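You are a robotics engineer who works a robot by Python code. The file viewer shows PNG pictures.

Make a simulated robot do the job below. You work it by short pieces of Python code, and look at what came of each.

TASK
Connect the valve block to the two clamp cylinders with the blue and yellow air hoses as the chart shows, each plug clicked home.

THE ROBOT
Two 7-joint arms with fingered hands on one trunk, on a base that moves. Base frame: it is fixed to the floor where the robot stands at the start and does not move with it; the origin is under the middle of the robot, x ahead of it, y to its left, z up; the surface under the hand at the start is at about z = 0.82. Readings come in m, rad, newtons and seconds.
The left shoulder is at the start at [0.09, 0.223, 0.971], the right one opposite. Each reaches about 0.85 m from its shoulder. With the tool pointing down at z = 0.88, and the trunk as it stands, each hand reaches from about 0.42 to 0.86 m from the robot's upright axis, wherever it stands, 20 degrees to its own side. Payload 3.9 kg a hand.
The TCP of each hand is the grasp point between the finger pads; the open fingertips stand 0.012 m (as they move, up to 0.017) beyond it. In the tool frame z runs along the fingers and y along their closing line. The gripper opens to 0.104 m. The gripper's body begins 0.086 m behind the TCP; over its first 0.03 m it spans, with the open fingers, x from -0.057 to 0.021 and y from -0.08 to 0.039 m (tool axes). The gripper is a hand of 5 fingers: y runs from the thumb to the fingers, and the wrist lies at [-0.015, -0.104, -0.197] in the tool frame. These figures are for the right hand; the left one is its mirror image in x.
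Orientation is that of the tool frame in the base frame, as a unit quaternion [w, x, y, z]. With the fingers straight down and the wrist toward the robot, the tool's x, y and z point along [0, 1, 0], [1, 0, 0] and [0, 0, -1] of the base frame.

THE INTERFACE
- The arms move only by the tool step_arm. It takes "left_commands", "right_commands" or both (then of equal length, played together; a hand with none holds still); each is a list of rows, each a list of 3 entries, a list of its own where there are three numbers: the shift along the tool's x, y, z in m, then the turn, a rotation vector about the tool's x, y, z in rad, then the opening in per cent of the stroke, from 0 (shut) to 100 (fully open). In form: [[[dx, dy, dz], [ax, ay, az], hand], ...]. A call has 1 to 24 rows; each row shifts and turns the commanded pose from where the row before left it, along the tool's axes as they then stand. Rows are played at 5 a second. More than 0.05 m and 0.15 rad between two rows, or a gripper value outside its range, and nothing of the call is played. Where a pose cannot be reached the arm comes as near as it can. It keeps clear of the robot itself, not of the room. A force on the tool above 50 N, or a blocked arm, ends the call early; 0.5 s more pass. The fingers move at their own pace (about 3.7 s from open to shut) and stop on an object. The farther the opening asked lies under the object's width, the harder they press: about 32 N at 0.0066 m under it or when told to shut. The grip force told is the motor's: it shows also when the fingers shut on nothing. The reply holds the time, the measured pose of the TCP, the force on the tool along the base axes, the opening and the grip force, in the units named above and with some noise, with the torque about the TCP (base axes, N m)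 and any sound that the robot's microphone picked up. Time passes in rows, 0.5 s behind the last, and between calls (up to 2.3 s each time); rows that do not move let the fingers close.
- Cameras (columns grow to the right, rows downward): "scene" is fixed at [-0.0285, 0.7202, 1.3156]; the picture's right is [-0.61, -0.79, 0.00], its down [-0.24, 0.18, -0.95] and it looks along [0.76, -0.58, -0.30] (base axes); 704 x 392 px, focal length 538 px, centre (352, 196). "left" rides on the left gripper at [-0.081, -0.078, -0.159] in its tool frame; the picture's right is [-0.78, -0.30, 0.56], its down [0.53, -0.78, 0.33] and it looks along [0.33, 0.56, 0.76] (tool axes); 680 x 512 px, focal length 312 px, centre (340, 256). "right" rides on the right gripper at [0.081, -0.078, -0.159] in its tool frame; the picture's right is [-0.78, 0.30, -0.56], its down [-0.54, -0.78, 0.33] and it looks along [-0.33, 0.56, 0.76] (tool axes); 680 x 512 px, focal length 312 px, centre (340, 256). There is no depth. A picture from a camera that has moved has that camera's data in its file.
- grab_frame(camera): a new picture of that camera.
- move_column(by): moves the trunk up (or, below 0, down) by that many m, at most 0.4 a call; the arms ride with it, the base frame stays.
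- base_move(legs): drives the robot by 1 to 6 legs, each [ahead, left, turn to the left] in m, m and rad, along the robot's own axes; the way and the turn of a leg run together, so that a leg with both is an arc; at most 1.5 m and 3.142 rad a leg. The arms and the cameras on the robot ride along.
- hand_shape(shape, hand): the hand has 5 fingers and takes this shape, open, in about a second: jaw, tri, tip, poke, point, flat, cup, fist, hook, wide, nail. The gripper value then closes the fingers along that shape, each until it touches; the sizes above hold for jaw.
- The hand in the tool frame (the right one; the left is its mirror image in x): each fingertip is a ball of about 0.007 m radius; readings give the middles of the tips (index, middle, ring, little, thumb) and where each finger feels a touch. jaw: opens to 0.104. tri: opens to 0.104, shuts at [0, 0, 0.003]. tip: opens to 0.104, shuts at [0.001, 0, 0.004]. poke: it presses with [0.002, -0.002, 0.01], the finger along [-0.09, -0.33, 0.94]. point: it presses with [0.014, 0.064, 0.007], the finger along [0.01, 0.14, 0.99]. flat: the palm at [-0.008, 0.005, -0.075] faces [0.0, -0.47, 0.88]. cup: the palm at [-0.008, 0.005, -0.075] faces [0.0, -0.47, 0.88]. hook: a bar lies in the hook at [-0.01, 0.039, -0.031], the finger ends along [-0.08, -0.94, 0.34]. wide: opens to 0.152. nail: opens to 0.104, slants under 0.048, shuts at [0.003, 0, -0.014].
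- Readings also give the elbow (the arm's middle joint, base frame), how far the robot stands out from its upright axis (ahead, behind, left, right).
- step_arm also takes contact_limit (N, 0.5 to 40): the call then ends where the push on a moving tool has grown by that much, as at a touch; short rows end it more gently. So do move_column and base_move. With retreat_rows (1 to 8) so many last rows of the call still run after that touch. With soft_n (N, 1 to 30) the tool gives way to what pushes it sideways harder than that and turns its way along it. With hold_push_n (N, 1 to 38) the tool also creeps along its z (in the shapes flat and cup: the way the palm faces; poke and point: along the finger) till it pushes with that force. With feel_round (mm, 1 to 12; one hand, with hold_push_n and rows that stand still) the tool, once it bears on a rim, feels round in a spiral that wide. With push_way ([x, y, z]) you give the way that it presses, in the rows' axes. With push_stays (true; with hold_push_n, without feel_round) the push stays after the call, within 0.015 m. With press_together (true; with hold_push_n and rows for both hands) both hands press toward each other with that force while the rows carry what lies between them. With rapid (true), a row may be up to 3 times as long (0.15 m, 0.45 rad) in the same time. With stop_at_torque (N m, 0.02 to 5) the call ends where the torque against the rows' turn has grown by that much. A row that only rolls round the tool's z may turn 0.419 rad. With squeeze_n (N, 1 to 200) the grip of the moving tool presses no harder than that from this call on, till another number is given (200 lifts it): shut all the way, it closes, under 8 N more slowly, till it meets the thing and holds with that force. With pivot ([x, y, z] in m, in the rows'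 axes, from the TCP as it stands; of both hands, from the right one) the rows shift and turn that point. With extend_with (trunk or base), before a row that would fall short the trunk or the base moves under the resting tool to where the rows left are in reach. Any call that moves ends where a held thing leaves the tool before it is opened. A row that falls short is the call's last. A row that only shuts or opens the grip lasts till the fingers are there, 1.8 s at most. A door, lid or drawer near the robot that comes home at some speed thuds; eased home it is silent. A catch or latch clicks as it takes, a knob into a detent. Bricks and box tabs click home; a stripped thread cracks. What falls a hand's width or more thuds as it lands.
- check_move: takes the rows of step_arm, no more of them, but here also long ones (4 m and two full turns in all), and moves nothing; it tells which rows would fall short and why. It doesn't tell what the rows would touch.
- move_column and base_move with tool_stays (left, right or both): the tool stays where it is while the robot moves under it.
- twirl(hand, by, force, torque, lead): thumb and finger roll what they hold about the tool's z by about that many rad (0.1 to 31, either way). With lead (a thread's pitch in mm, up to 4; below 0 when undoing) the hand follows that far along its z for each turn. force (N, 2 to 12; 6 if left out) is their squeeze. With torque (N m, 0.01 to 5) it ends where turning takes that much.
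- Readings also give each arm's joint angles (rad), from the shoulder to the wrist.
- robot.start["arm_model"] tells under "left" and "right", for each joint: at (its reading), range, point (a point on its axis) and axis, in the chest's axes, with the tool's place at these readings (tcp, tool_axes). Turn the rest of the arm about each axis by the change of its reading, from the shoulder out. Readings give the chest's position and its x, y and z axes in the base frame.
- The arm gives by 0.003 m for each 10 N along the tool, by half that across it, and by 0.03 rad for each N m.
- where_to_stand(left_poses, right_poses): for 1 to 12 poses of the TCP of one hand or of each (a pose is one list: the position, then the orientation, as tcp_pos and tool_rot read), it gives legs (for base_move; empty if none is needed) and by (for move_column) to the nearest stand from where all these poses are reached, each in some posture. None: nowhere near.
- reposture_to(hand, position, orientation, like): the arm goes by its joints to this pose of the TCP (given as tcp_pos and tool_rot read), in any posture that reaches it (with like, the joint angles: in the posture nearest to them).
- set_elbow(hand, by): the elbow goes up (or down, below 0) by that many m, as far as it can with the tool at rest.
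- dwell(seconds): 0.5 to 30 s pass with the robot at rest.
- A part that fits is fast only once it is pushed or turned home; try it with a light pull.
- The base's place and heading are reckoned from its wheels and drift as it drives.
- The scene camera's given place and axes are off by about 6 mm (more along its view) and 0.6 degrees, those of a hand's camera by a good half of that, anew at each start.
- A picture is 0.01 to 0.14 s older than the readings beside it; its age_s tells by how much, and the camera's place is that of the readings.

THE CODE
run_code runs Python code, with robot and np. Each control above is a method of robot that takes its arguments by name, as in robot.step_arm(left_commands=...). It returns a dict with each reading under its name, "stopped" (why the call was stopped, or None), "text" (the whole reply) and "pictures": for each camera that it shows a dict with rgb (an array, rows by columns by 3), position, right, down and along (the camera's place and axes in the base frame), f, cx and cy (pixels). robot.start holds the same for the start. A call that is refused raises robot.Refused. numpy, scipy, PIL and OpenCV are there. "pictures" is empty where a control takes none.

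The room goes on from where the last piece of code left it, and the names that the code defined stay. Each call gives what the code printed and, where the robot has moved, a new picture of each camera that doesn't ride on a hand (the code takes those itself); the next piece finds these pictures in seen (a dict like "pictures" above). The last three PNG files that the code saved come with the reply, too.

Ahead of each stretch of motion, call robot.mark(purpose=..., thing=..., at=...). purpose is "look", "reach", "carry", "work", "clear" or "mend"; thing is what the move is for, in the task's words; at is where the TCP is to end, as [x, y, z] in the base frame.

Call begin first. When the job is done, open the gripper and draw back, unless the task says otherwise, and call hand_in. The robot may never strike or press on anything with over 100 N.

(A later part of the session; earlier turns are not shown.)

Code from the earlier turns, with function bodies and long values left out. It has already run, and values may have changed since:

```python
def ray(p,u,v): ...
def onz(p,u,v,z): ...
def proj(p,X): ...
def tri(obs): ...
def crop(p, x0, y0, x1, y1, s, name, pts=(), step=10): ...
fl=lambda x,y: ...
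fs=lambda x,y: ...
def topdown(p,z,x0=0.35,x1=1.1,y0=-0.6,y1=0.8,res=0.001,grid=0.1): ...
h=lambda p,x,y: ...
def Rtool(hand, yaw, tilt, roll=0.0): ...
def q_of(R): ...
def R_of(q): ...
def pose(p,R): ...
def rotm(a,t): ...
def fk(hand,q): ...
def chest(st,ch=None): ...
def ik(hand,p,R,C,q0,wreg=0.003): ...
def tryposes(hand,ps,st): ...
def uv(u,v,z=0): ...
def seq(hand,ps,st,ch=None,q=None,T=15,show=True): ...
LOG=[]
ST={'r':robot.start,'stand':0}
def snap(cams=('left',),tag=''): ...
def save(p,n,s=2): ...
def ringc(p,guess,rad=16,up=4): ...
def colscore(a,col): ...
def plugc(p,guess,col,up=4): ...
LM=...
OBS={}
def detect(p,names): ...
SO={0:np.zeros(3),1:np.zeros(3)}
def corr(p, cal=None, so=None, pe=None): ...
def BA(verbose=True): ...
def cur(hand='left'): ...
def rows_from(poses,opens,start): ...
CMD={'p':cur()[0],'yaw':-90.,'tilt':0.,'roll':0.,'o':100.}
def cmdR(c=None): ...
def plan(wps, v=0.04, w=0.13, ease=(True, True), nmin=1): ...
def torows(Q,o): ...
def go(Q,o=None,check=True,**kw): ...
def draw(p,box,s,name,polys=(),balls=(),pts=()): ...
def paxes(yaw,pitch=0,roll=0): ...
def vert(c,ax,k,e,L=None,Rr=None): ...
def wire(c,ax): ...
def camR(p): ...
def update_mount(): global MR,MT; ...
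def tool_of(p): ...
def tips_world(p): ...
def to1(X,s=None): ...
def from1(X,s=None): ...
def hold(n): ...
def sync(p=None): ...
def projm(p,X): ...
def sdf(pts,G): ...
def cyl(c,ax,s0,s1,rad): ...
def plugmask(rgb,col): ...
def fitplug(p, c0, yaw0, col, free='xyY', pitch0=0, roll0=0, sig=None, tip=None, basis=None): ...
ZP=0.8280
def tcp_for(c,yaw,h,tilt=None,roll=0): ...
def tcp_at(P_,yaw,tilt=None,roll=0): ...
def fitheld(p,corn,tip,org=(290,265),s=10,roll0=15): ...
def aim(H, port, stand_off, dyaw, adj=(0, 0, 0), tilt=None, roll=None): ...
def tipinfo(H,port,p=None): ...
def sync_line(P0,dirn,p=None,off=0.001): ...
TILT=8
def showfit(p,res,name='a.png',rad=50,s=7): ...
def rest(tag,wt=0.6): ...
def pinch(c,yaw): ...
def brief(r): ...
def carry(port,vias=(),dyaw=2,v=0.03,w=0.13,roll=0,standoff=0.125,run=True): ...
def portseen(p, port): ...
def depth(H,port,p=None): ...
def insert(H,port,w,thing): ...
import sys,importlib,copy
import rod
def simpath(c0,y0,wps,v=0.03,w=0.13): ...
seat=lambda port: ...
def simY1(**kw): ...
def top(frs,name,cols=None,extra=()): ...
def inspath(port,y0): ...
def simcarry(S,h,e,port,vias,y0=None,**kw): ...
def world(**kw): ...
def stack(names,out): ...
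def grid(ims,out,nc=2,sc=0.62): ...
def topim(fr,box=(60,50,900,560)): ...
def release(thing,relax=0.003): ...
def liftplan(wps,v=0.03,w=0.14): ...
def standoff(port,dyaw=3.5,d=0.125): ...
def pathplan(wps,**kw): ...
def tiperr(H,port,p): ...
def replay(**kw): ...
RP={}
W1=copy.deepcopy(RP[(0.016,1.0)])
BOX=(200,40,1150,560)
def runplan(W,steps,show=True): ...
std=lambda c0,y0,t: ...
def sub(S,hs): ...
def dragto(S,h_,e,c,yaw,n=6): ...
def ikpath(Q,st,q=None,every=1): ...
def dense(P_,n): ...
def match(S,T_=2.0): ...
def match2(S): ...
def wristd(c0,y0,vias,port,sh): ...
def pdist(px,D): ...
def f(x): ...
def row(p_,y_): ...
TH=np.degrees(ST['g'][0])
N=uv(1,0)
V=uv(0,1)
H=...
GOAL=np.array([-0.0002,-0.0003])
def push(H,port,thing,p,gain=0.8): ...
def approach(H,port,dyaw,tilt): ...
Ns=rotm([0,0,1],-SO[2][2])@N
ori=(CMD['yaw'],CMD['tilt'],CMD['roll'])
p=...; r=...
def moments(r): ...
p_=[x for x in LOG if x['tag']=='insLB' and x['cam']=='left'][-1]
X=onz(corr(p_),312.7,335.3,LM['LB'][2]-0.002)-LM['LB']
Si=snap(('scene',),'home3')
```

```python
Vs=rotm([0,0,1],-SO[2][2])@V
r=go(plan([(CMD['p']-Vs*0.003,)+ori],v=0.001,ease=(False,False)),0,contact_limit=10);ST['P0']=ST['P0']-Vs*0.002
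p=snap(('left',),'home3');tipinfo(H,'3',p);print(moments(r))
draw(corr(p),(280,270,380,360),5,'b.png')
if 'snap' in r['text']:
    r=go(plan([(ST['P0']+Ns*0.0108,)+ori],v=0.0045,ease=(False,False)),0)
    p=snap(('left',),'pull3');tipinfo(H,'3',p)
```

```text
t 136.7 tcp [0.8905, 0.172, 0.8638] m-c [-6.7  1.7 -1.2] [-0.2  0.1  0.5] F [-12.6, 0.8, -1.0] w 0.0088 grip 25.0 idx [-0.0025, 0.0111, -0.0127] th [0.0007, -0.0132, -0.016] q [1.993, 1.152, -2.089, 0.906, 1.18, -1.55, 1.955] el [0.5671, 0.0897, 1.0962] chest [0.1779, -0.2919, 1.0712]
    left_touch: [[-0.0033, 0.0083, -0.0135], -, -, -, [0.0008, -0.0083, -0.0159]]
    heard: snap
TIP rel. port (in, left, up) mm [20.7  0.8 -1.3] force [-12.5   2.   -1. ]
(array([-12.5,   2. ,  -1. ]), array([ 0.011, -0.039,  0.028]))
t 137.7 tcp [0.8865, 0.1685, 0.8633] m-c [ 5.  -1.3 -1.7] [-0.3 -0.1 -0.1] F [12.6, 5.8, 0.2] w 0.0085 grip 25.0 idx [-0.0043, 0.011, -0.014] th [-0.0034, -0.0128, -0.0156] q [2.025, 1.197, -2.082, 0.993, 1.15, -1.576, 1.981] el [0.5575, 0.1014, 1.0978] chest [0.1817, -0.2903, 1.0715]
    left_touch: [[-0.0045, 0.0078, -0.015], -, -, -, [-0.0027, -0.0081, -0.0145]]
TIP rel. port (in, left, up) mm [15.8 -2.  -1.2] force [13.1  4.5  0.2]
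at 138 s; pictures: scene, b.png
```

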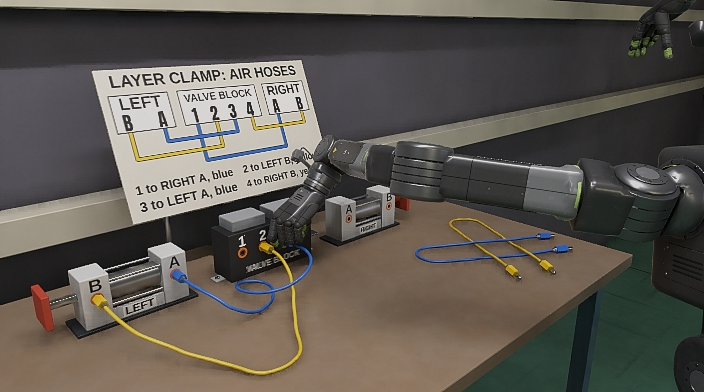

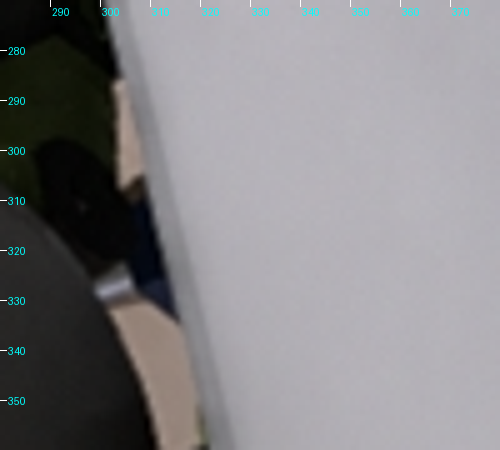

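```python
def clearance(S,h_,e):
    c0,y0=S.pose(h_,e);a_,l_,_=paxes(y0);best=1
    for g_ in range(len(S.X)):
        X=S.X[g_];X=X if g_!=h_ else (X[6:] if e==0 else X[:-6])
        X=np.concatenate([X[:-1]+(X[1:]-X[:-1])*t for t in(0,.25,.5,.75,1)]);D=X-c0
        d=np.hypot(np.maximum(np.abs(D@a_+0.004)-0.010,0),np.maximum(np.abs(D@l_)-0.032,0));best=min(best,d.min())
    return best
def fmt(S,h_,e):
    c0,y0=S.pose(h_,e);return '(%.2f,%.2f,%.3f,%d|cl%.3f)'%(*c0,(y0+270)%360-270,clearance(S,h_,e))
WS=[sub(RP[k],[2,3]) for k in[(0.011,1.0),(0.016,0.7),(0.024,1.0)]]
shB=np.array(ST['r']['chest position'])+np.array(ST['r']['chest axes']).T@[0.0371,0.223,0]
cands=[[([0.68,-0.21,0.93],-75),([0.72,0.06,0.93],-29)],
[([0.78,-0.25,0.95],-105),([0.80,0.05,0.95],-70)],
[([0.78,-0.25,1.03],-100),([0.80,0.05,1.03],-55)],
[([0.72,-0.25,1.08],-100),([0.76,0.05,1.06],-55)],
[([0.82,-0.30,0.97],-60),([0.82,0.02,0.97],-10)],
[([0.80,-0.28,1.1],-70),([0.80,0.02,1.08],-20)]]
R1={}
for i,vias in enumerate(cands):
    print(vias,np.round(wristd(LM['B2f'],-116,vias,'1',shB),3))
    for j,W in enumerate(WS):
        S=copy.deepcopy(W);fr=simcarry(S,1,0,'1',vias,v=0.035);R1[i,j]=S
        print('    Y2l',fmt(S,0,0),'Y2r',fmt(S,0,-1),'B2n',fmt(S,1,-1),'minu %.2f'%min((X[1]@N).min() for X in fr))
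```

```text
[([0.68, -0.21, 0.93], -75), ([0.72, 0.06, 0.93], -29)] [0.273 0.504 0.736]
    Y2l (0.56,-0.18,0.828,-196|cl0.000) Y2r (0.55,-0.21,0.828,-204|cl0.000) B2n (0.61,-0.29,0.828,-92|cl0.017) minu 0.41
    Y2l (0.56,-0.19,0.828,-194|cl0.012) Y2r (0.55,-0.24,0.829,-200|cl0.012) B2n (0.61,-0.29,0.828,-94|cl0.007) minu 0.41
    Y2l (0.56,-0.20,0.828,-194|cl0.015) Y2r (0.54,-0.24,0.829,-197|cl0.015) B2n (0.61,-0.30,0.828,-93|cl0.006) minu 0.41
[([0.78, -0.25, 0.95], -105), ([0.8, 0.05, 0.95], -70)] [0.343 0.504 0.792]
    Y2l (0.59,-0.14,0.828,-208|cl0.009) Y2r (0.55,-0.23,0.828,-201|cl0.043) B2n (0.60,-0.30,0.828,-97|cl0.022) minu 0.52
    Y2l (0.58,-0.17,0.828,-201|cl0.027) Y2r (0.55,-0.24,0.828,-198|cl0.047) B2n (0.61,-0.31,0.828,-97|cl0.019) minu 0.52
    Y2l (0.57,-0.18,0.828,-200|cl0.026) Y2r (0.54,-0.25,0.829,-197|cl0.046) B2n (0.60,-0.32,0.828,-97|cl0.019) minu 0.52
[([0.78, -0.25, 1.03], -100), ([0.8, 0.05, 1.03], -55)] [0.343 0.504 0.878]
    Y2l (0.58,-0.17,0.828,-198|cl0.030) Y2r (0.55,-0.24,0.828,-199|cl0.038) B2n (0.61,-0.31,0.828,-97|cl0.023) minu 0.52
    Y2l (0.57,-0.17,0.828,-200|cl0.031) Y2r (0.55,-0.25,0.828,-198|cl0.047) B2n (0.61,-0.31,0.828,-98|cl0.020) minu 0.52
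    Y2l (0.57,-0.17,0.828,-202|cl0.026) Y2r (0.54,-0.25,0.829,-197|cl0.047) B2n (0.60,-0.32,0.828,-98|cl0.024) minu 0.52
[([0.72, -0.25, 1.08], -100), ([0.76, 0.05, 1.06], -55)] [0.341 0.504 0.91 ]
    Y2l (0.58,-0.16,0.828,-203|cl0.025) Y2r (0.55,-0.23,0.828,-200|cl0.043) B2n (0.61,-0.30,0.828,-97|cl0.023) minu 0.52
    Y2l (0.58,-0.17,0.828,-202|cl0.025) Y2r (0.55,-0.24,0.828,-198|cl0.045) B2n (0.60,-0.31,0.828,-98|cl0.023) minu 0.52
    Y2l (0.57,-0.18,0.828,-200|cl0.044) Y2r (0.54,-0.26,0.828,-198|cl0.046) B2n (0.58,-0.34,0.828,-106|cl0.049) minu 0.52
[([0.82, -0.3, 0.97], -60), ([0.82, 0.02, 0.97], -10)] [0.343 0.504 0.856]
    Y2l (0.59,-0.14,0.828,-208|cl0.009) Y2r (0.55,-0.23,0.828,-200|cl0.043) B2n (0.60,-0.30,0.828,-97|cl0.022) minu 0.51
    Y2l (0.58,-0.16,0.828,-205|cl0.017) Y2r (0.55,-0.24,0.829,-199|cl0.045) B2n (0.60,-0.31,0.828,-97|cl0.019) minu 0.51
    Y2l (0.58,-0.17,0.828,-203|cl0.019) Y2r (0.54,-0.25,0.829,-198|cl0.043) B2n (0.60,-0.31,0.828,-97|cl0.017) minu 0.50
[([0.8, -0.28, 1.1], -70), ([0.8, 0.02, 1.08], -20)] [0.343 0.504 0.977]
    Y2l (0.58,-0.16,0.828,-204|cl0.018) Y2r (0.55,-0.23,0.828,-200|cl0.044) B2n (0.60,-0.30,0.828,-97|cl0.023) minu 0.52
    Y2l (0.58,-0.17,0.828,-203|cl0.024) Y2r (0.55,-0.25,0.829,-198|cl0.046) B2n (0.60,-0.31,0.828,-98|cl0.022) minu 0.52
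    Y2l (0.57,-0.18,0.828,-201|cl0.026) Y2r (0.54,-0.26,0.829,-196|cl0.047) B2n (0.60,-0.32,0.828,-98|cl0.019) minu 0.52
at 138 s; pictures: none, as the robot has not moved
```

```python
def release(thing,o=24):
    Rs=rotm([0,0,1],-SO[ST['stand']][2]);Ns=Rs@N;Vs=Rs@V;F=np.array(ST['r']['left_force'])
    robot.mark(purpose='clear',thing=thing,at=[float(v) for v in CMD['p']-Ns*0.02+[0,0,0.04]])
    Q=hold(2);Q[:,:3]+=Ns*0.0004*(F@Ns)+Vs*0.0003*(F@Vs)
    return go(Q,[0,o],check=False)
c,yaw=LM['B2f'].copy(),-116.
r=release('blue hose plug in valve port 3')
robot.mark(purpose='reach',thing='plug of the second blue hose',at=[float(v) for v in tcp_for(c,yaw,0.007)])
y0=CMD['yaw']
Q=plan([(CMD['p']-N*0.010+[0,0,0.024],y0-1,7,0),(CMD['p']-N*0.05+[0,-0.03,0.06],y0-15,8,0),(tcp_at([0.79,-0.14,0.95],-65),-65,8,0),(tcp_for(c,yaw,0.07)-paxes(yaw)[0]*0.018,yaw,TILT,0)],v=0.042,w=0.149);print(len(Q))
r=go(Q,[24]*3+[28]*(len(Q)-3))
La,Sa=snap(('left','scene'),'overB2f')
res=fitplug(corr(La),c,yaw,'b');print(res)
showfit(La,res)
```

```text
t 139.4 tcp [0.8866, 0.1696, 0.8649] m-c [-0.  -2.1 -0.1] [-0.1  0.2  0.1] F [0.1, -2.2, 1.7] w 0.0258 grip 0.0 idx [-0.002, 0.0198, -0.0137] th [-0.002, -0.021, -0.0155] q [2.012, 1.182, -2.08, 0.963, 1.157, -1.571, 1.969] el [0.5631, 0.0967, 1.0987] chest [0.1792, -0.2921, 1.0697]
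    left_touch: [[-0.0015, 0.0454, -0.0225], [0.0075, 0.0047, -0.0241], -, -, -]
19
t 144.6 tcp [0.6552, -0.3989, 0.8774] m-c [ 2.1 -1.8  2.1] [-0.2  0.4  0.4] F [0.4, 0.0, -1.0] w 0.0287 grip 0.0 idx [-0.002, 0.0221, -0.0132] th [-0.002, -0.0233, -0.0151] q [2.07, 0.757, -1.953, 2.143, 1.049, -1.108, 1.609] el [0.6177, -0.0232, 1.1441] chest [0.1803, -0.2932, 1.0695]
(array([ 0.64593087, -0.40664555,  0.82816324]), np.float64(-111.60768017785038), np.float64(0.0), np.float64(0.0), 0.06157097491320775, np.float64(0.3254057829624292))
at 145 s; pictures: scene, a.png
```

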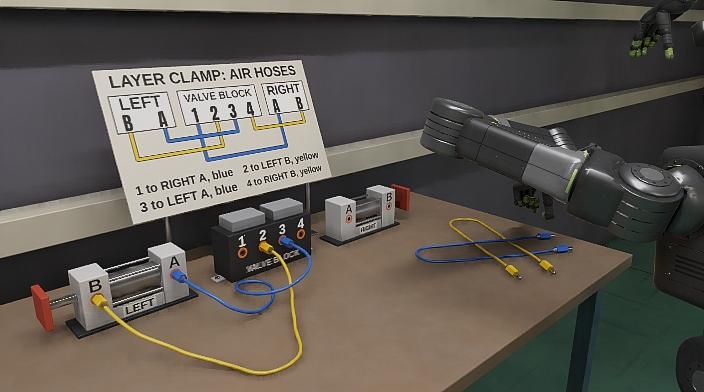

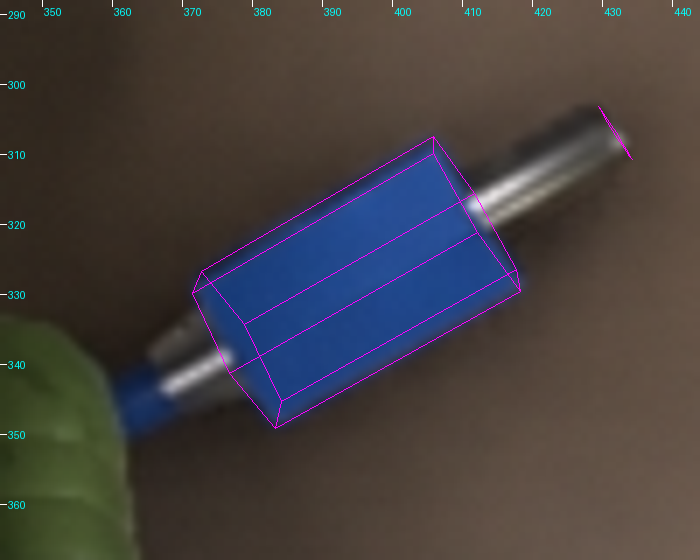

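```python
La=rest('overB2f',0.8)
res=fitplug(corr(La),res[0],res[1],'b');print(res[:2])
c,yaw=res[:2]
Ln=pinch(c,yaw)
```

```text
cam-cmd mm [ 1.4 -0.5  2.1]
(array([ 0.64592994, -0.40664799,  0.82816324]), np.float64(-111.63158401812888))
t 146.2 tcp [0.6448, -0.4077, 0.8158] m-c [-1.  -0.5  1. ] [-0.1  0.7  0.2] F [-0.4, 0.3, -0.2] w 0.0287 grip 0.1 idx [-0.002, 0.0221, -0.0132] th [-0.002, -0.0233, -0.0151] q [1.925, 0.675, -2.005, 2.135, 0.845, -1.143, 1.822] el [0.628, -0.0505, 1.1122] chest [0.1797, -0.2928, 1.0706]
t 147.5 tcp [0.6443, -0.4084, 0.8128] m-c [-1.5 -1.2 -2. ] [-0.1  0.4  0.4] F [0.1, -0.3, 4.7] w 0.0292 grip 0.2 idx [-0.0022, 0.0215, -0.014] th [-0.002, -0.0233, -0.0151] q [1.916, 0.674, -2.005, 2.133, 0.833, -1.143, 1.829] el [0.6277, -0.0504, 1.1102] chest [0.1792, -0.2926, 1.0707]
    left_touch: [[-0.0014, 0.0201, -0.0064], [0.0069, 0.0069, -0.0233], -, -, [0.002, -0.0242, -0.0071]]
t 149.4 tcp [0.6441, -0.4084, 0.8123] m-c [-1.7 -1.2 -2.5] [-0.3  0.5  0.4] F [-0.8, 0.7, 3.3] w 0.013 grip 4.7 idx [-0.0035, 0.013, -0.0141] th [-0.0027, -0.0152, -0.0154] q [1.915, 0.674, -2.005, 2.131, 0.833, -1.145, 1.829] el [0.6277, -0.0504, 1.1102] chest [0.1793, -0.2925, 1.0707]
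    left_touch: [[-0.0032, 0.0097, -0.014], -, -, -, [-0.0027, -0.0094, -0.0141]]
at 149 s; pictures: scene, a.png
```

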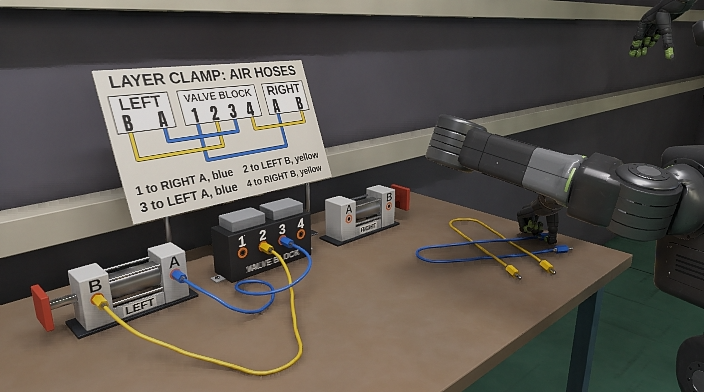

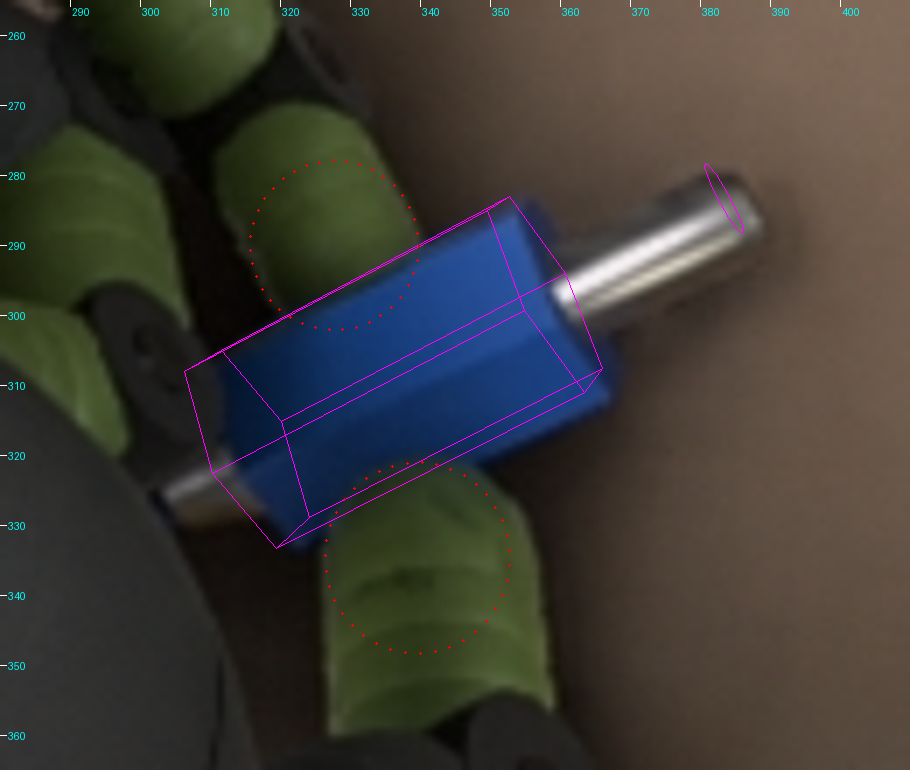

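```python
pl=[x for x in LOG if x['tag']=='preLB'];a_,b_=corr(pl[0]),corr(pl[1]);t_,R_=tool_of(pl[0])
for px in [(345,372),(350,370),(355,368)]:
    X,e=tri([(a_,*px),(b_,148.5,316.5)]);print((R_.T@(X-t_)).round(4),e)
pl=[x for x in LOG if x['tag']=='pre3'];b_=corr([x for x in pl if x['cam']=='scene'][0]);t_,R_=tool_of(pl[0]);t_=to1(t_)
crop(b_,290,220,370,285,12,'a.png',pts=[t_+R_@np.array(v) for v in[(-0.003,0,-0.0145),(-0.003,-0.05,-0.0145),(-0.003,0.05,-0.0145),(-0.003,-0.05,-0.0235),(-0.003,-0.041,-0.0145)]])
pl=[x for x in LOG if x['tag']=='preLB'];b_=corr(pl[1]);t_,R_=tool_of(pl[0])
draw(b_,(80,280,170,345),10,'b.png',polys=[[t_+R_@np.array([-0.003,s_*0.05+0.009*np.cos(w_),-0.0145+0.009*np.sin(w_)]) for w_ in np.linspace(0,6.29,20)] for s_ in(-1,0,1)])
```

```text
[-0.0002 -0.0359 -0.0181] [array([0. , 2.9]), array([-0.9,  0.1])]
[-0.0023 -0.0363 -0.0168] [array([0. , 3.9]), array([-1.2,  0.1])]
[-0.0045 -0.0366 -0.0156] [array([0.1, 4.9]), array([-1.5,  0.1])]
at 149 s; pictures: a.png, b.png
```

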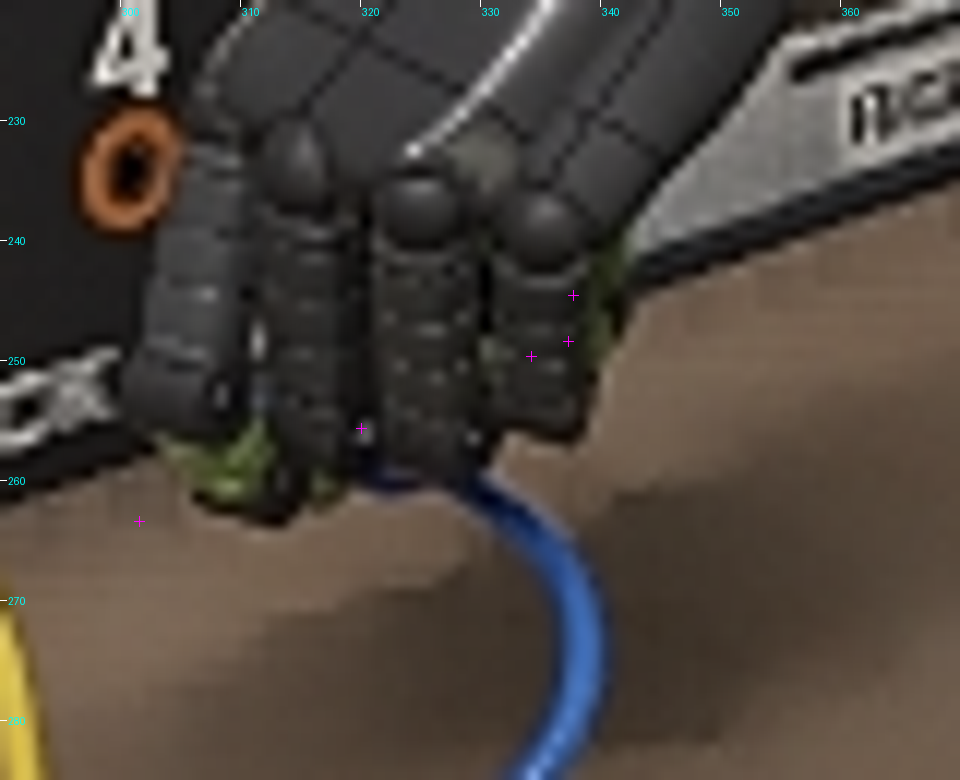

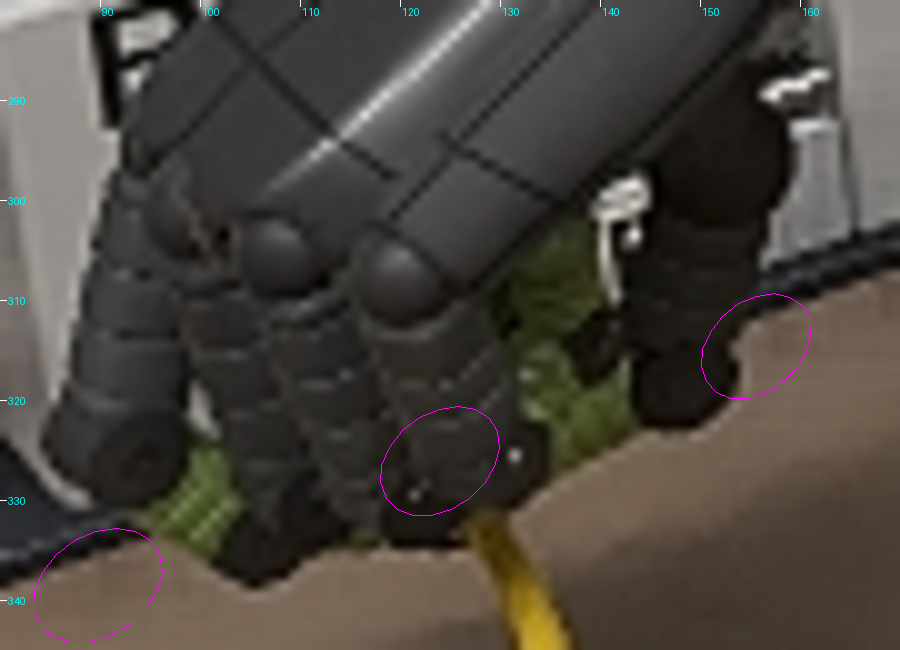

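```python
robot.mark(purpose='carry',thing='blue hose plug to valve port 1',at=[float(v) for v in tcp_at(LM['1']-N*0.04,TH)])
Q=liftplan([([0.755,-0.25,1.03],-98),([0.785,0.04,1.01],-50)],v=0.038);print(len(Q))
r=go(Q,0,squeeze_n=15);assert not r['stopped']
Lm,Sm=snap(('left','scene'),'mid1');crop(Sm,200,190,640,392,2,'c.png',step=50)
x0_,y0_,h0_=r['robot x, y, heading'];D=N*0.012+V*0.07;leg=rotm([0,0,1],-h0_)@D
pb=cur()[0]
r=robot.base_move(legs=[[float(leg[0]),float(leg[1]),0.0]]);ST['r']=r;ST['stand']=3;SO[3]=SO[2].copy()
x1_,y1_,h1_=r['robot x, y, heading'];CMD['p']=np.array([x1_,y1_,0])+rotm([0,0,1],h1_-h0_)@(CMD['p']-[x0_,y0_,0]);CMD['yaw']+=np.degrees(h1_-h0_)
brief(r);print(r['robot x, y, heading'])
Lm2,Sm2=snap(('left','scene'),'standC');save(Lm2,'b.png',1)
```

```text
21
t 154.2 tcp [0.7831, 0.0364, 0.9909] m-c [-1.3  0.5 -3.9] [-0.1  0.5  0.4] F [-0.7, -0.6, -0.4] w 0.0105 grip 14.6 idx [-0.0031, 0.0121, -0.014] th [-0.0022, -0.0137, -0.0153] q [2.356, 1.597, -1.798, 1.897, 1.061, -1.726, 1.349] el [0.4627, 0.1843, 1.0678] chest [0.179, -0.2928, 1.0718]
    left_touch: [[-0.0027, 0.0075, -0.0146], -, -, -, [-0.0024, -0.0094, -0.0149]]
t 156.2 tcp [0.7879, 0.1048, 0.992] m-c [-5.5 -4.1 -2.8] [-0.2  0.3  0.4] F [0.7, -0.1, -0.8] w 0.0105 grip 15.4 idx [-0.0031, 0.0121, -0.014] th [-0.0022, -0.0137, -0.0153] q [2.354, 1.595, -1.798, 1.895, 1.061, -1.724, 1.349] el [0.4707, 0.2514, 1.0675] chest [0.184, -0.2205, 1.0721]
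    left_touch: [[-0.0036, 0.0078, -0.0151], -, -, -, [-0.003, -0.0094, -0.0156]]
[0.1743, -0.2149, -0.448]
at 157 s; pictures: scene, c.png, b.png
```

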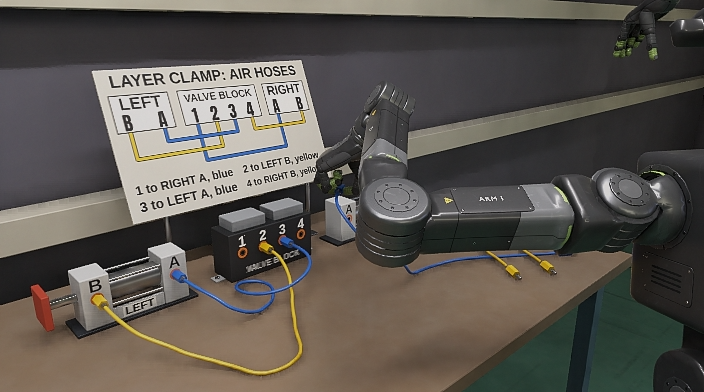

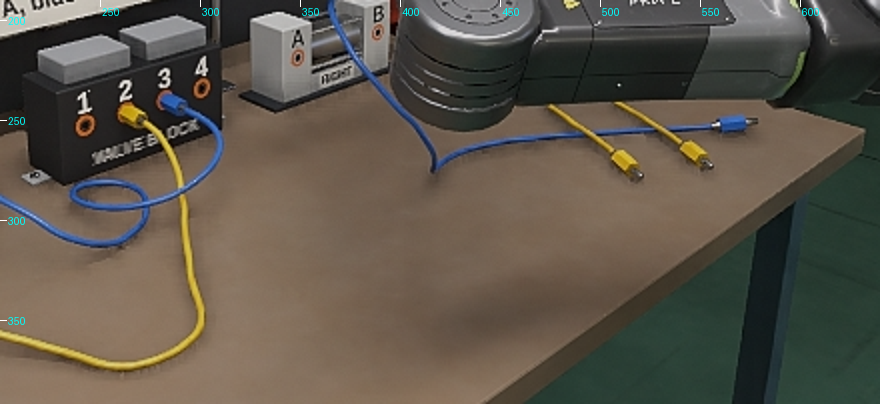

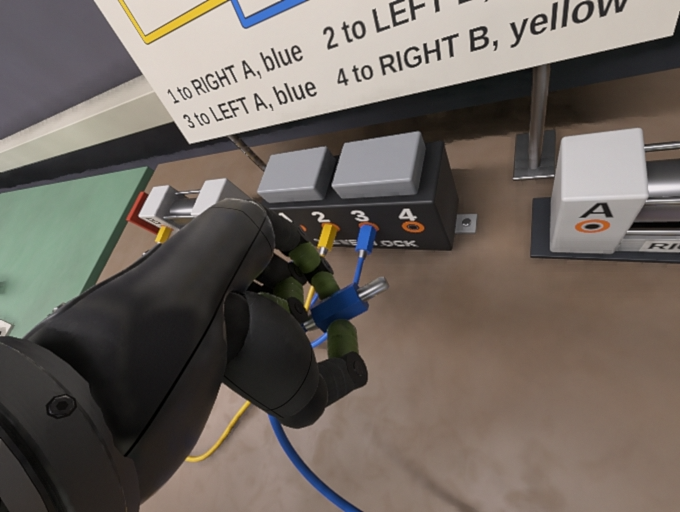

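```python
Lm2=rest('standC',0.9)
detect(corr(Lm),['4','RA']);detect(corr(Lm2),['4','RA']);detect(corr(Sm),['RB']);update_mount();BA(False)
p_,y_=standoff('1',dyaw=2.5);p_=p_+[0,0,0.012]
Q=plan([(tcp_at([0.775,0.22,0.95],-15,roll=-10),-15,8,-10),(tcp_at(p_,y_,roll=-21),y_,8,-21)],v=0.03,w=0.149)
print(robot.check_move(left_commands=torows(np.vstack([Q,np.r_[tcp_at(LM['1']-N*0.008,y_,7,-21),y_,7,-21]]),0))['text'])
r=go(Q,0)
Lp,Sp=snap(('left','scene'),'pre1');save(Lp,'a.png',1)
draw(corr(Lp),(290,265,400,345),10,'b.png')
```

```text
cam-cmd mm [-5.8 -3.1 -2.9]
85 left {'4': [0.5, 1.1], 'RA': [-0.0, 1.4]}
89 left {'4': [-1.4, 1.0], 'RA': [-1.9, 1.4]}
86 scene {'RB': [-0.5, 2.5]}
left [ 0.9  0.2  5.1  5.9 -3.9  0.4] [0.8 0.8 1.1 1.9 2.  2.4]
right [-1.3  0.2  5.1 -4.2 -5.8  1.8] [2.  1.7 1.5 3.1 3.  2.6]
scene [  4.2   4.  -13.2   7.8   8.3   0.6] [3.5 3.6 2.2 3.4 3.3 2.5]
stands {1: array([0., 0., 0.]), 0: array([ 1. , -0.2,  1.2]), 2: array([0.9, 3.1, 3.1]), 3: array([2. , 1.5, 3.7])} yaw 5.62 [0.9179 0.8795 0.8284] [3.3 0.8 1.2 0.8]
rms 0.25 {(86, 'RB'): array([ 0.2, -1.6])}
pose err max [0.0005 0.0007 0.0006 0.0016 0.0014 0.001 ]
every row is in reach
left fingertips at the last pose, as now bent (base frame): [[0.883, 0.281, 0.873], [0.866, 0.282, 0.917], [0.849, 0.279, 0.924], [0.836, 0.277, 0.928], [0.885, 0.258, 0.883]]
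t 164.7 tcp [0.769, 0.2538, 0.8809] m-c [-0.7 -2.  -0.2] [-0.2  0.5  0.4] F [0.3, -0.4, 0.5] w 0.0104 grip 14.9 idx [-0.0032, 0.0117, -0.0132] th [-0.0022, -0.0137, -0.0153] q [2.272, 1.726, -1.911, 1.491, 1.166, -1.763, 1.946] el [0.4348, 0.2658, 1.042] chest [0.1841, -0.2201, 1.0717]
    left_touch: [[-0.0037, 0.0071, -0.015], -, -, -, [-0.0032, -0.0088, -0.0145]]
at 165 s; pictures: scene, a.png, b.png
```

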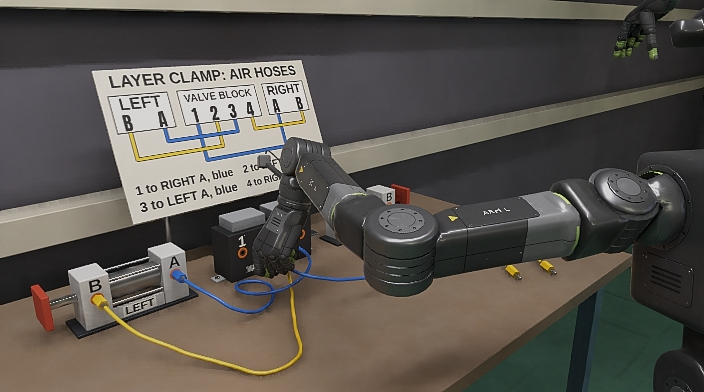

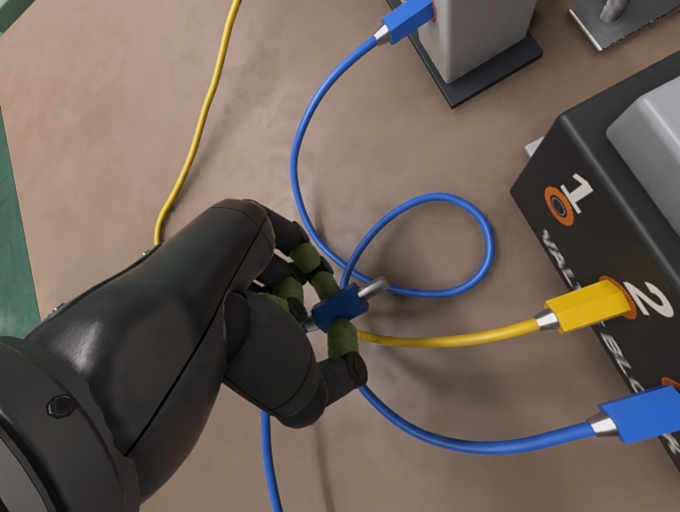

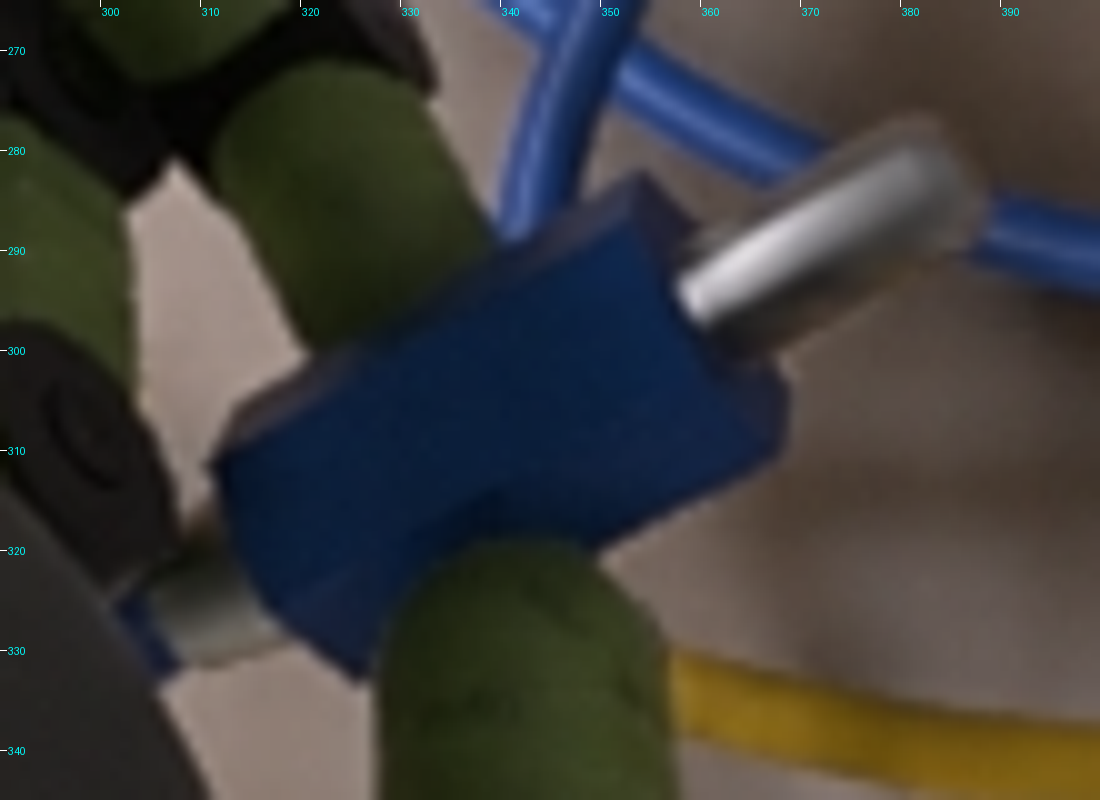

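```python
OBS.pop((86,'RB'));detect(corr([x for x in LOG if x['tag']=='overB2f' and x['cam']=='scene'][0]),['RA','RB'])
Lp=rest('pre1');update_mount();detect(corr(Lp),['1']);BA(False)
TH=np.degrees(ST['g'][0]);N=uv(1,0);V=uv(0,1)
H=fitheld(Lp,[(0,1,642,167),(1,1,627,222),(3,1,780,462),(4,1,792,392),(0,-1,237,405),(1,-1,207,465),(3,-1,360,687)],(947,167),roll0=-10)
portseen(Lp,'1')
def report(H,port):
    d=LM[port]-H['tip'];a_=H['ax'][0];print('tip->port u,v,z',np.round([d@N,d@V,d[2]],4),'plug yaw - cmd yaw',np.degrees(np.arctan2(a_[1],a_[0])-SO[ST['stand']][2])-CMD['yaw'],'pitch',np.degrees(np.arcsin(a_[2])))
report(H,'1')
```

```text
82 scene {'RA': [0.6, -0.6], 'RB': [0.8, -0.7]}
cam-cmd mm [-0.9 -3.4 -0.7]
92 left {'1': [5.3, 2.4]}
left [ 0.9  0.1  5.   6.9 -3.3  0.6] [0.8 0.8 1.1 1.9 2.  2.3]
right [-1.8  0.9  5.6 -3.5 -5.3  3.2] [2.  1.7 1.5 3.1 3.  2.6]
scene [  8.2  -0.4 -11.2   3.9   5.    2.1] [3.6 3.  2.1 2.8 3.4 2.4]
stands {1: array([0., 0., 0.]), 0: array([ 1.1, -0.2,  1.9]), 2: array([0.8, 3.2, 2.9]), 3: array([1.2, 1.8, 4.7])} yaw 5.54 [0.9179 0.8797 0.8286] [3.2 0.8 1.2 0.8]
rms 0.21 {}
pose err max [0.0005 0.0008 0.0005 0.0011 0.0014 0.0012]
centre(tool mm), dyaw, pitch, roll [ -7.   -0.7 -13.8  -1.6   1.9  -8. ] sd [0.5 0.6 1.  0.4 1.3 1.3] tip tool [-36.6  -0.5 -11. ] res 2.5
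seen-fit mm [ 0.4 -0.7  0.1]
tip->port u,v,z [ 0.0934  0.     -0.0155] plug yaw - cmd yaw 1.7699003531603887 pitch 1.9461461707698935
at 167 s; pictures: none, as the robot has not moved
```

```python
GOAL=np.array([0.0,-0.0004])
def push(H,port,thing,p,gain=0.55):
    Rs=rotm([0,0,1],-SO[ST['stand']][2]);Ns=Rs@N;Vs=Rs@V;ori=(CMD['yaw'],CMD['tilt'],CMD['roll']);Yt=cmdR()[:,1]
    e=tiperr(H,port,p);print('tip err',(e*1e3).round(1))
    P0=CMD['p']-Ns*e[0]+gain*(Vs*(GOAL[0]-e[1])+np.array([0,0,GOAL[1]-e[2]]));ST['P0']=P0   # tip at the face
    robot.mark(purpose='work',thing=thing,at=[float(v) for v in P0+Ns*0.015])
    ds=[-0.003,-0.0012,0.0006,0.0025,0.0045,0.0065] if e[0]<-0.003 else [-0.002,-0.0015,0.0005,0.0025,0.0045,0.0065]
    r=go(np.array([np.r_[P0+Ns*d,ori] for d in ds]),0,contact_limit=8)
    p=snap(('left',),'ins'+port);tipinfo(H,port,p)
    if r['stopped']: sync_line(P0,Ns,p,0.0)
    if depth(H,port,p)<0.0038: print('STOPPED AT THE FACE');return False
    r=go(plan([(P0+Ns*0.025-Yt*0.002,)+ori],v=0.002,ease=(False,False)),0,contact_limit=24,squeeze_n=22)
    p=snap(('left',),'home'+port);tipinfo(H,port,p);print(moments(r))
    if r['stopped']: sync_line(P0-Yt*0.0017,Ns,p,0.0)
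    if 'snap' not in r['text'] and 'click' not in r['text']: print('NO SNAP');return False
    r=go(plan([(P0+Ns*0.011,)+ori],v=0.005,ease=(False,False)),0)
    p=snap(('left',),'pull'+port);tipinfo(H,port,p)
    return True
def approach(H,port,dyaw,tilt,Lp):
    ds=portseen(Lp,port)-LM[port]
    w=aim(H,port,0.005,dyaw,adj=(ds@N,GOAL[0]+ds@V,GOAL[1]+ds[2]+0.0004),tilt=tilt)
    Ns=rotm([0,0,1],-SO[ST['stand']][2])@N
    Q=plan([(w[0]-Ns*0.025+[0,0,0.001],)+w[1:],w],v=0.025)
    t=robot.check_move(left_commands=torows(np.vstack([Q,np.r_[w[0]+Ns*0.030,w[1:]]]),0))['text']
    assert 'fall short' not in t,t
    r=go(Q,0);return snap(('left',),'near'+port)
p=approach(H,'1',0.8,7,Lp)
if np.linalg.norm(ST['r']['left_force'])<2.5:
    ok=push(H,'1','blue hose plug into valve port 1',p);print(ok)
Si,Ri=snap(('scene','right'),'1done');crop(Si,200,190,640,340,3,'c.png',step=50);save(Ri,'b.png',1)
```

```text
seen-fit mm [ 0.4 -0.7  0.1]
t 168.4 tcp [0.8542, 0.2646, 0.866] m-c [-2.5  1.2  0.2] [-0.4  0.5  0.4] F [0.3, -0.7, -0.9] w 0.0101 grip 15.2 idx [-0.0041, 0.012, -0.0127] th [-0.0022, -0.0137, -0.0153] q [2.117, 1.412, -2.0, 0.997, 1.354, -1.515, 1.744] el [0.5145, 0.218, 1.0836] chest [0.1848, -0.2222, 1.0711]
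    left_touch: [[-0.0039, 0.0081, -0.0148], -, -, -, [-0.0027, -0.0086, -0.0142]]
tip err [-6.9  1.3  0.8]
t 170.4 tcp [0.8661, 0.2659, 0.8641] m-c [-4.  2. -1.] [-0.2  0.4  0.6] F [-5.2, 0.1, 0.0] w 0.01 grip 15.1 idx [-0.0041, 0.012, -0.0127] th [-0.0023, -0.0142, -0.0161] q [2.105, 1.351, -2.061, 0.901, 1.419, -1.466, 1.714] el [0.5312, 0.2087, 1.092] chest [0.1841, -0.2218, 1.0732]
    left_touch: [[-0.0043, 0.0082, -0.0154], -, -, -, [-0.0021, -0.0097, -0.014]]
TIP rel. port (in, left, up) mm [ 5.5  2.  -1.3] force [-5.2  0.6  0. ]
t 172.8 tcp [0.8798, 0.2668, 0.8649] m-c [-8.9  3.  -0.9] [-0.3  0.6  1. ] F [-19.2, -3.4, -0.6] w 0.0093 grip 22.3 idx [-0.005, 0.0107, -0.0132] th [-0.0004, -0.0137, -0.0164] q [2.04, 1.272, -2.051, 0.764, 1.477, -1.442, 1.663] el [0.5453, 0.1915, 1.0938] chest [0.1811, -0.2219, 1.0733]
    left_touch: [[-0.0047, 0.0079, -0.0143], -, -, -, [-0.0003, -0.0076, -0.0148]]
    heard: snap
TIP rel. port (in, left, up) mm [19.2  1.5 -0.5] force [-19.4  -1.5  -0.6]
(array([-19.4,  -1.5,  -0.6]), array([-0.006,  0.061,  0.132]))
t 173.7 tcp [0.8768, 0.2641, 0.865] m-c [ 2.2 -0.2 -0.1] [-0.5  0.3  0.3] F [7.4, 1.2, -0.1] w 0.0098 grip 22.6 idx [-0.0025, 0.0112, -0.0139] th [-0.0035, -0.0133, -0.0161] q [2.08, 1.323, -2.042, 0.855, 1.431, -1.457, 1.695] el [0.5374, 0.202, 1.0963] chest [0.1856, -0.2218, 1.0734]
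    left_touch: [[-0.0039, 0.0081, -0.0145], -, -, -, [-0.0019, -0.0093, -0.0151]]
TIP rel. port (in, left, up) mm [16.1 -1.1 -0.4] force [ 7.5  0.5 -0.1]
True
at 174 s; pictures: scene, c.png, b.png
```

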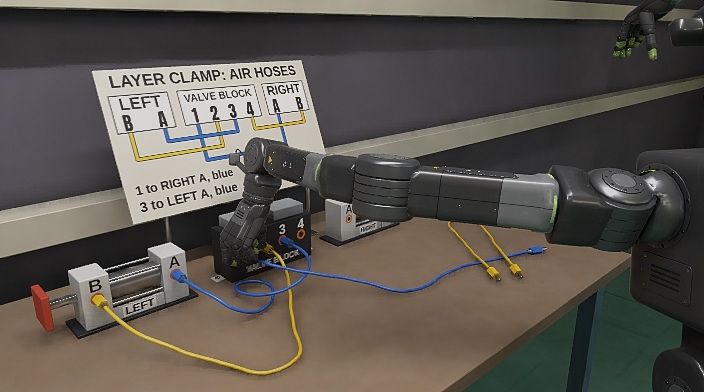

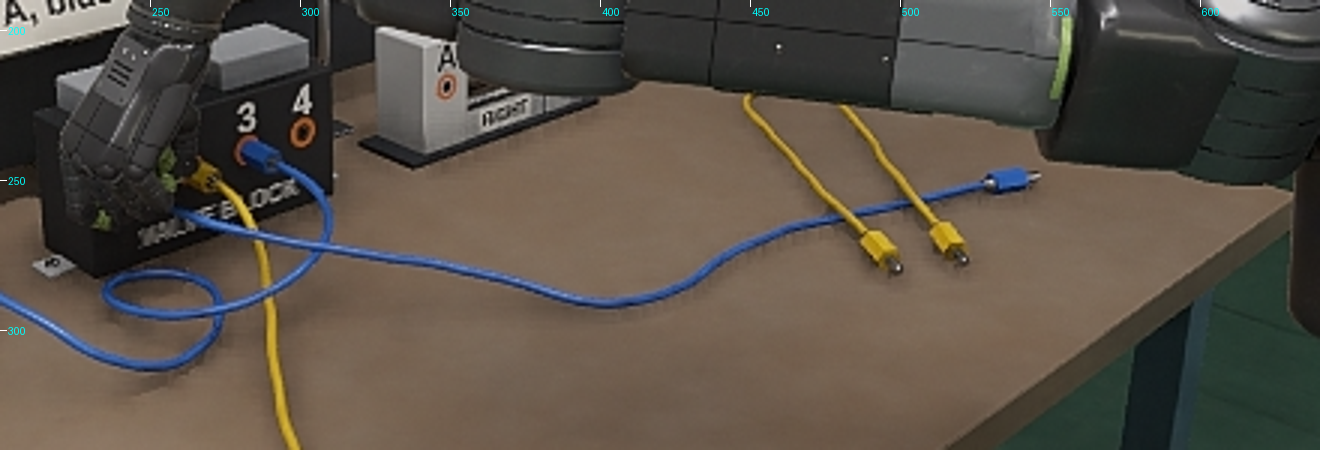

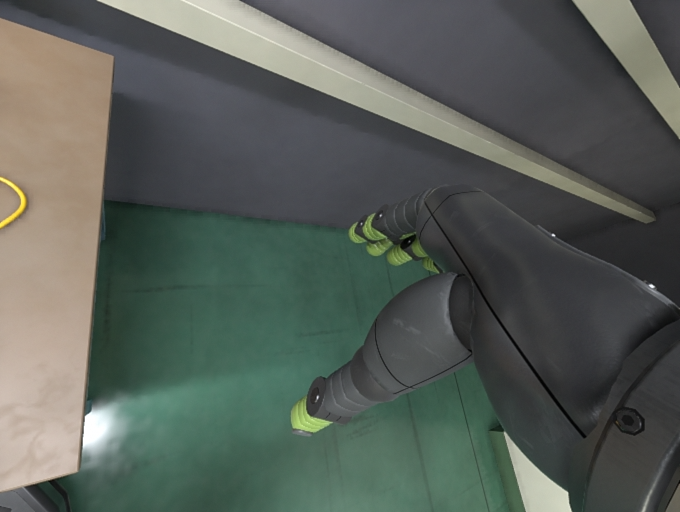

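```python
Sc=corr(Si);NOW={}
for n,px,yw in[('Y2l',(493,272),-200),('Y2r',(515.5,269.5),-200),('B2n',(536.5,250),-98)]:
    res=fitplug(Sc,onz(Sc,*px,ZP),yw,n[0].lower(),sig=[20,20,1,5,1,1]);NOW[n]=res;print(n,res[0].round(3),round(res[1]))
shB=np.array(ST['r']['chest position'])+np.array(ST['r']['chest axes']).T@[0.0371,0.223,0];print(shB)
WC=[]
for k in[(0.011,1.0),(0.016,1.0),(0.016,0.7)]:
    S=copy.deepcopy(RP[k]);S.X[1]=W1.X[1];S.Q[1]=W1.Q[1];S.V[1]=0;S.fix[(1,0)]=W1.fix[(1,0)];S.fix[(1,-1)]=W1.fix[(1,-1)];S.X[0]=W1.X[0];S.Q[0]=W1.Q[0];S.fix[(0,0)]=W1.fix[(0,0)];S.fix[(0,-1)]=W1.fix[(0,-1)]
    simcarry(S,3,0,'1',[([0.755,-0.25,1.03],-100),([0.785,0.04,1.01],-53),([0.775,0.22,0.95],-18)],v=0.035);WC.append(S);print(fmt(S,2,0),fmt(S,2,-1),fmt(S,3,-1))
opts={'r4':(-1,'4',[([0.62,-0.2,0.93],-150),([0.72,-0.02,0.93],-55)]),
'r4hi':(-1,'4',[([0.65,-0.24,1.03],-150),([0.76,-0.05,1.03],-55)]),
'r4early':(-1,'4',[([0.64,-0.30,0.93],-120),([0.78,-0.22,0.95],-20),([0.79,-0.03,0.93],0)]),
'lRB':(0,'RB',[([0.64,-0.18,0.93],-150),([0.74,-0.17,0.93],-55)]),
'rRB':(-1,'RB',[([0.62,-0.28,0.93],-140),([0.74,-0.23,0.93],-50)])}
R2={};ims=[]
for k,(e,port,vias) in opts.items():
    n='Y2l' if e==0 else 'Y2r';print(k,np.round(wristd(NOW[n][0],NOW[n][1],vias,port,shB),3))
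    for j,W in enumerate(WC):
        S=copy.deepcopy(W);fr=simcarry(S,2,e,port,vias,w=0.14);R2[k,j]=S;print('    other',fmt(S,2,-1-e),'B2n',fmt(S,3,-1),'roll',rod.qr(S.Q[2,-1-e],np.array([0,0,1.]))[2].round(2))
        if j<2: ims.append(topim(fr,BOX))
grid(ims,'a.png',sc=0.5)
```

```text
Y2l [ 0.591 -0.141  0.828] -206
Y2r [ 0.569 -0.19   0.828] -212
B2n [ 0.606 -0.316  0.828] -103
[ 0.31601056 -0.03722753  1.06736654]
(0.59,-0.14,0.828,-209|cl0.007) (0.55,-0.23,0.828,-201|cl0.043) (0.60,-0.30,0.828,-97|cl0.022)
(0.58,-0.17,0.828,-203|cl0.019) (0.55,-0.24,0.829,-199|cl0.044) (0.60,-0.31,0.828,-96|cl0.016)
(0.58,-0.17,0.828,-202|cl0.020) (0.55,-0.24,0.829,-199|cl0.044) (0.60,-0.31,0.828,-96|cl0.018)
r4 [0.265 0.442 0.483]
    other (0.65,0.05,0.828,-125|cl0.008) B2n (0.75,-0.12,0.828,-76|cl0.128) roll 1.0
    other (0.64,0.03,0.828,-125|cl0.005) B2n (0.72,-0.15,0.828,-81|cl0.128) roll 1.0
    other (0.64,0.03,0.828,-124|cl0.005) B2n (0.72,-0.16,0.828,-82|cl0.128) roll 1.0
r4hi [0.342 0.442 0.676]
    other (0.63,-0.05,0.828,-74|cl0.000) B2n (0.67,-0.19,0.828,-82|cl0.103) roll 1.0
    other (0.63,-0.07,0.828,-73|cl0.000) B2n (0.66,-0.20,0.828,-84|cl0.100) roll 1.0
    other (0.63,-0.06,0.828,-73|cl0.000) B2n (0.66,-0.20,0.828,-85|cl0.113) roll 1.0
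r4early [0.31  0.475 0.694]
    other (0.63,-0.09,0.828,-76|cl0.000) B2n (0.66,-0.19,0.828,-81|cl0.075) roll 1.0
    other (0.62,-0.11,0.828,-79|cl0.000) B2n (0.65,-0.19,0.828,-81|cl0.054) roll 1.0
    other (0.63,-0.11,0.828,-79|cl0.000) B2n (0.65,-0.20,0.828,-82|cl0.060) roll 1.0
lRB [0.291 0.524 0.312]
    other (0.60,-0.19,0.828,-146|cl0.008) B2n (0.63,-0.24,0.828,-94|cl0.033) roll 1.0
    other (0.61,-0.20,0.828,-141|cl0.000) B2n (0.63,-0.26,0.828,-96|cl0.023) roll 1.0
    other (0.61,-0.20,0.828,-141|cl0.000) B2n (0.62,-0.26,0.828,-97|cl0.027) roll 1.0
rRB [0.3   0.524 0.395]
    other (0.60,-0.17,0.828,-115|cl0.008) B2n (0.64,-0.25,0.828,-90|cl0.049) roll 1.0
    other (0.59,-0.18,0.828,-112|cl0.009) B2n (0.63,-0.26,0.828,-95|cl0.043) roll 1.0
    other (0.59,-0.18,0.828,-112|cl0.006) B2n (0.63,-0.26,0.828,-95|cl0.042) roll 1.0
at 174 s; pictures: a.png
```

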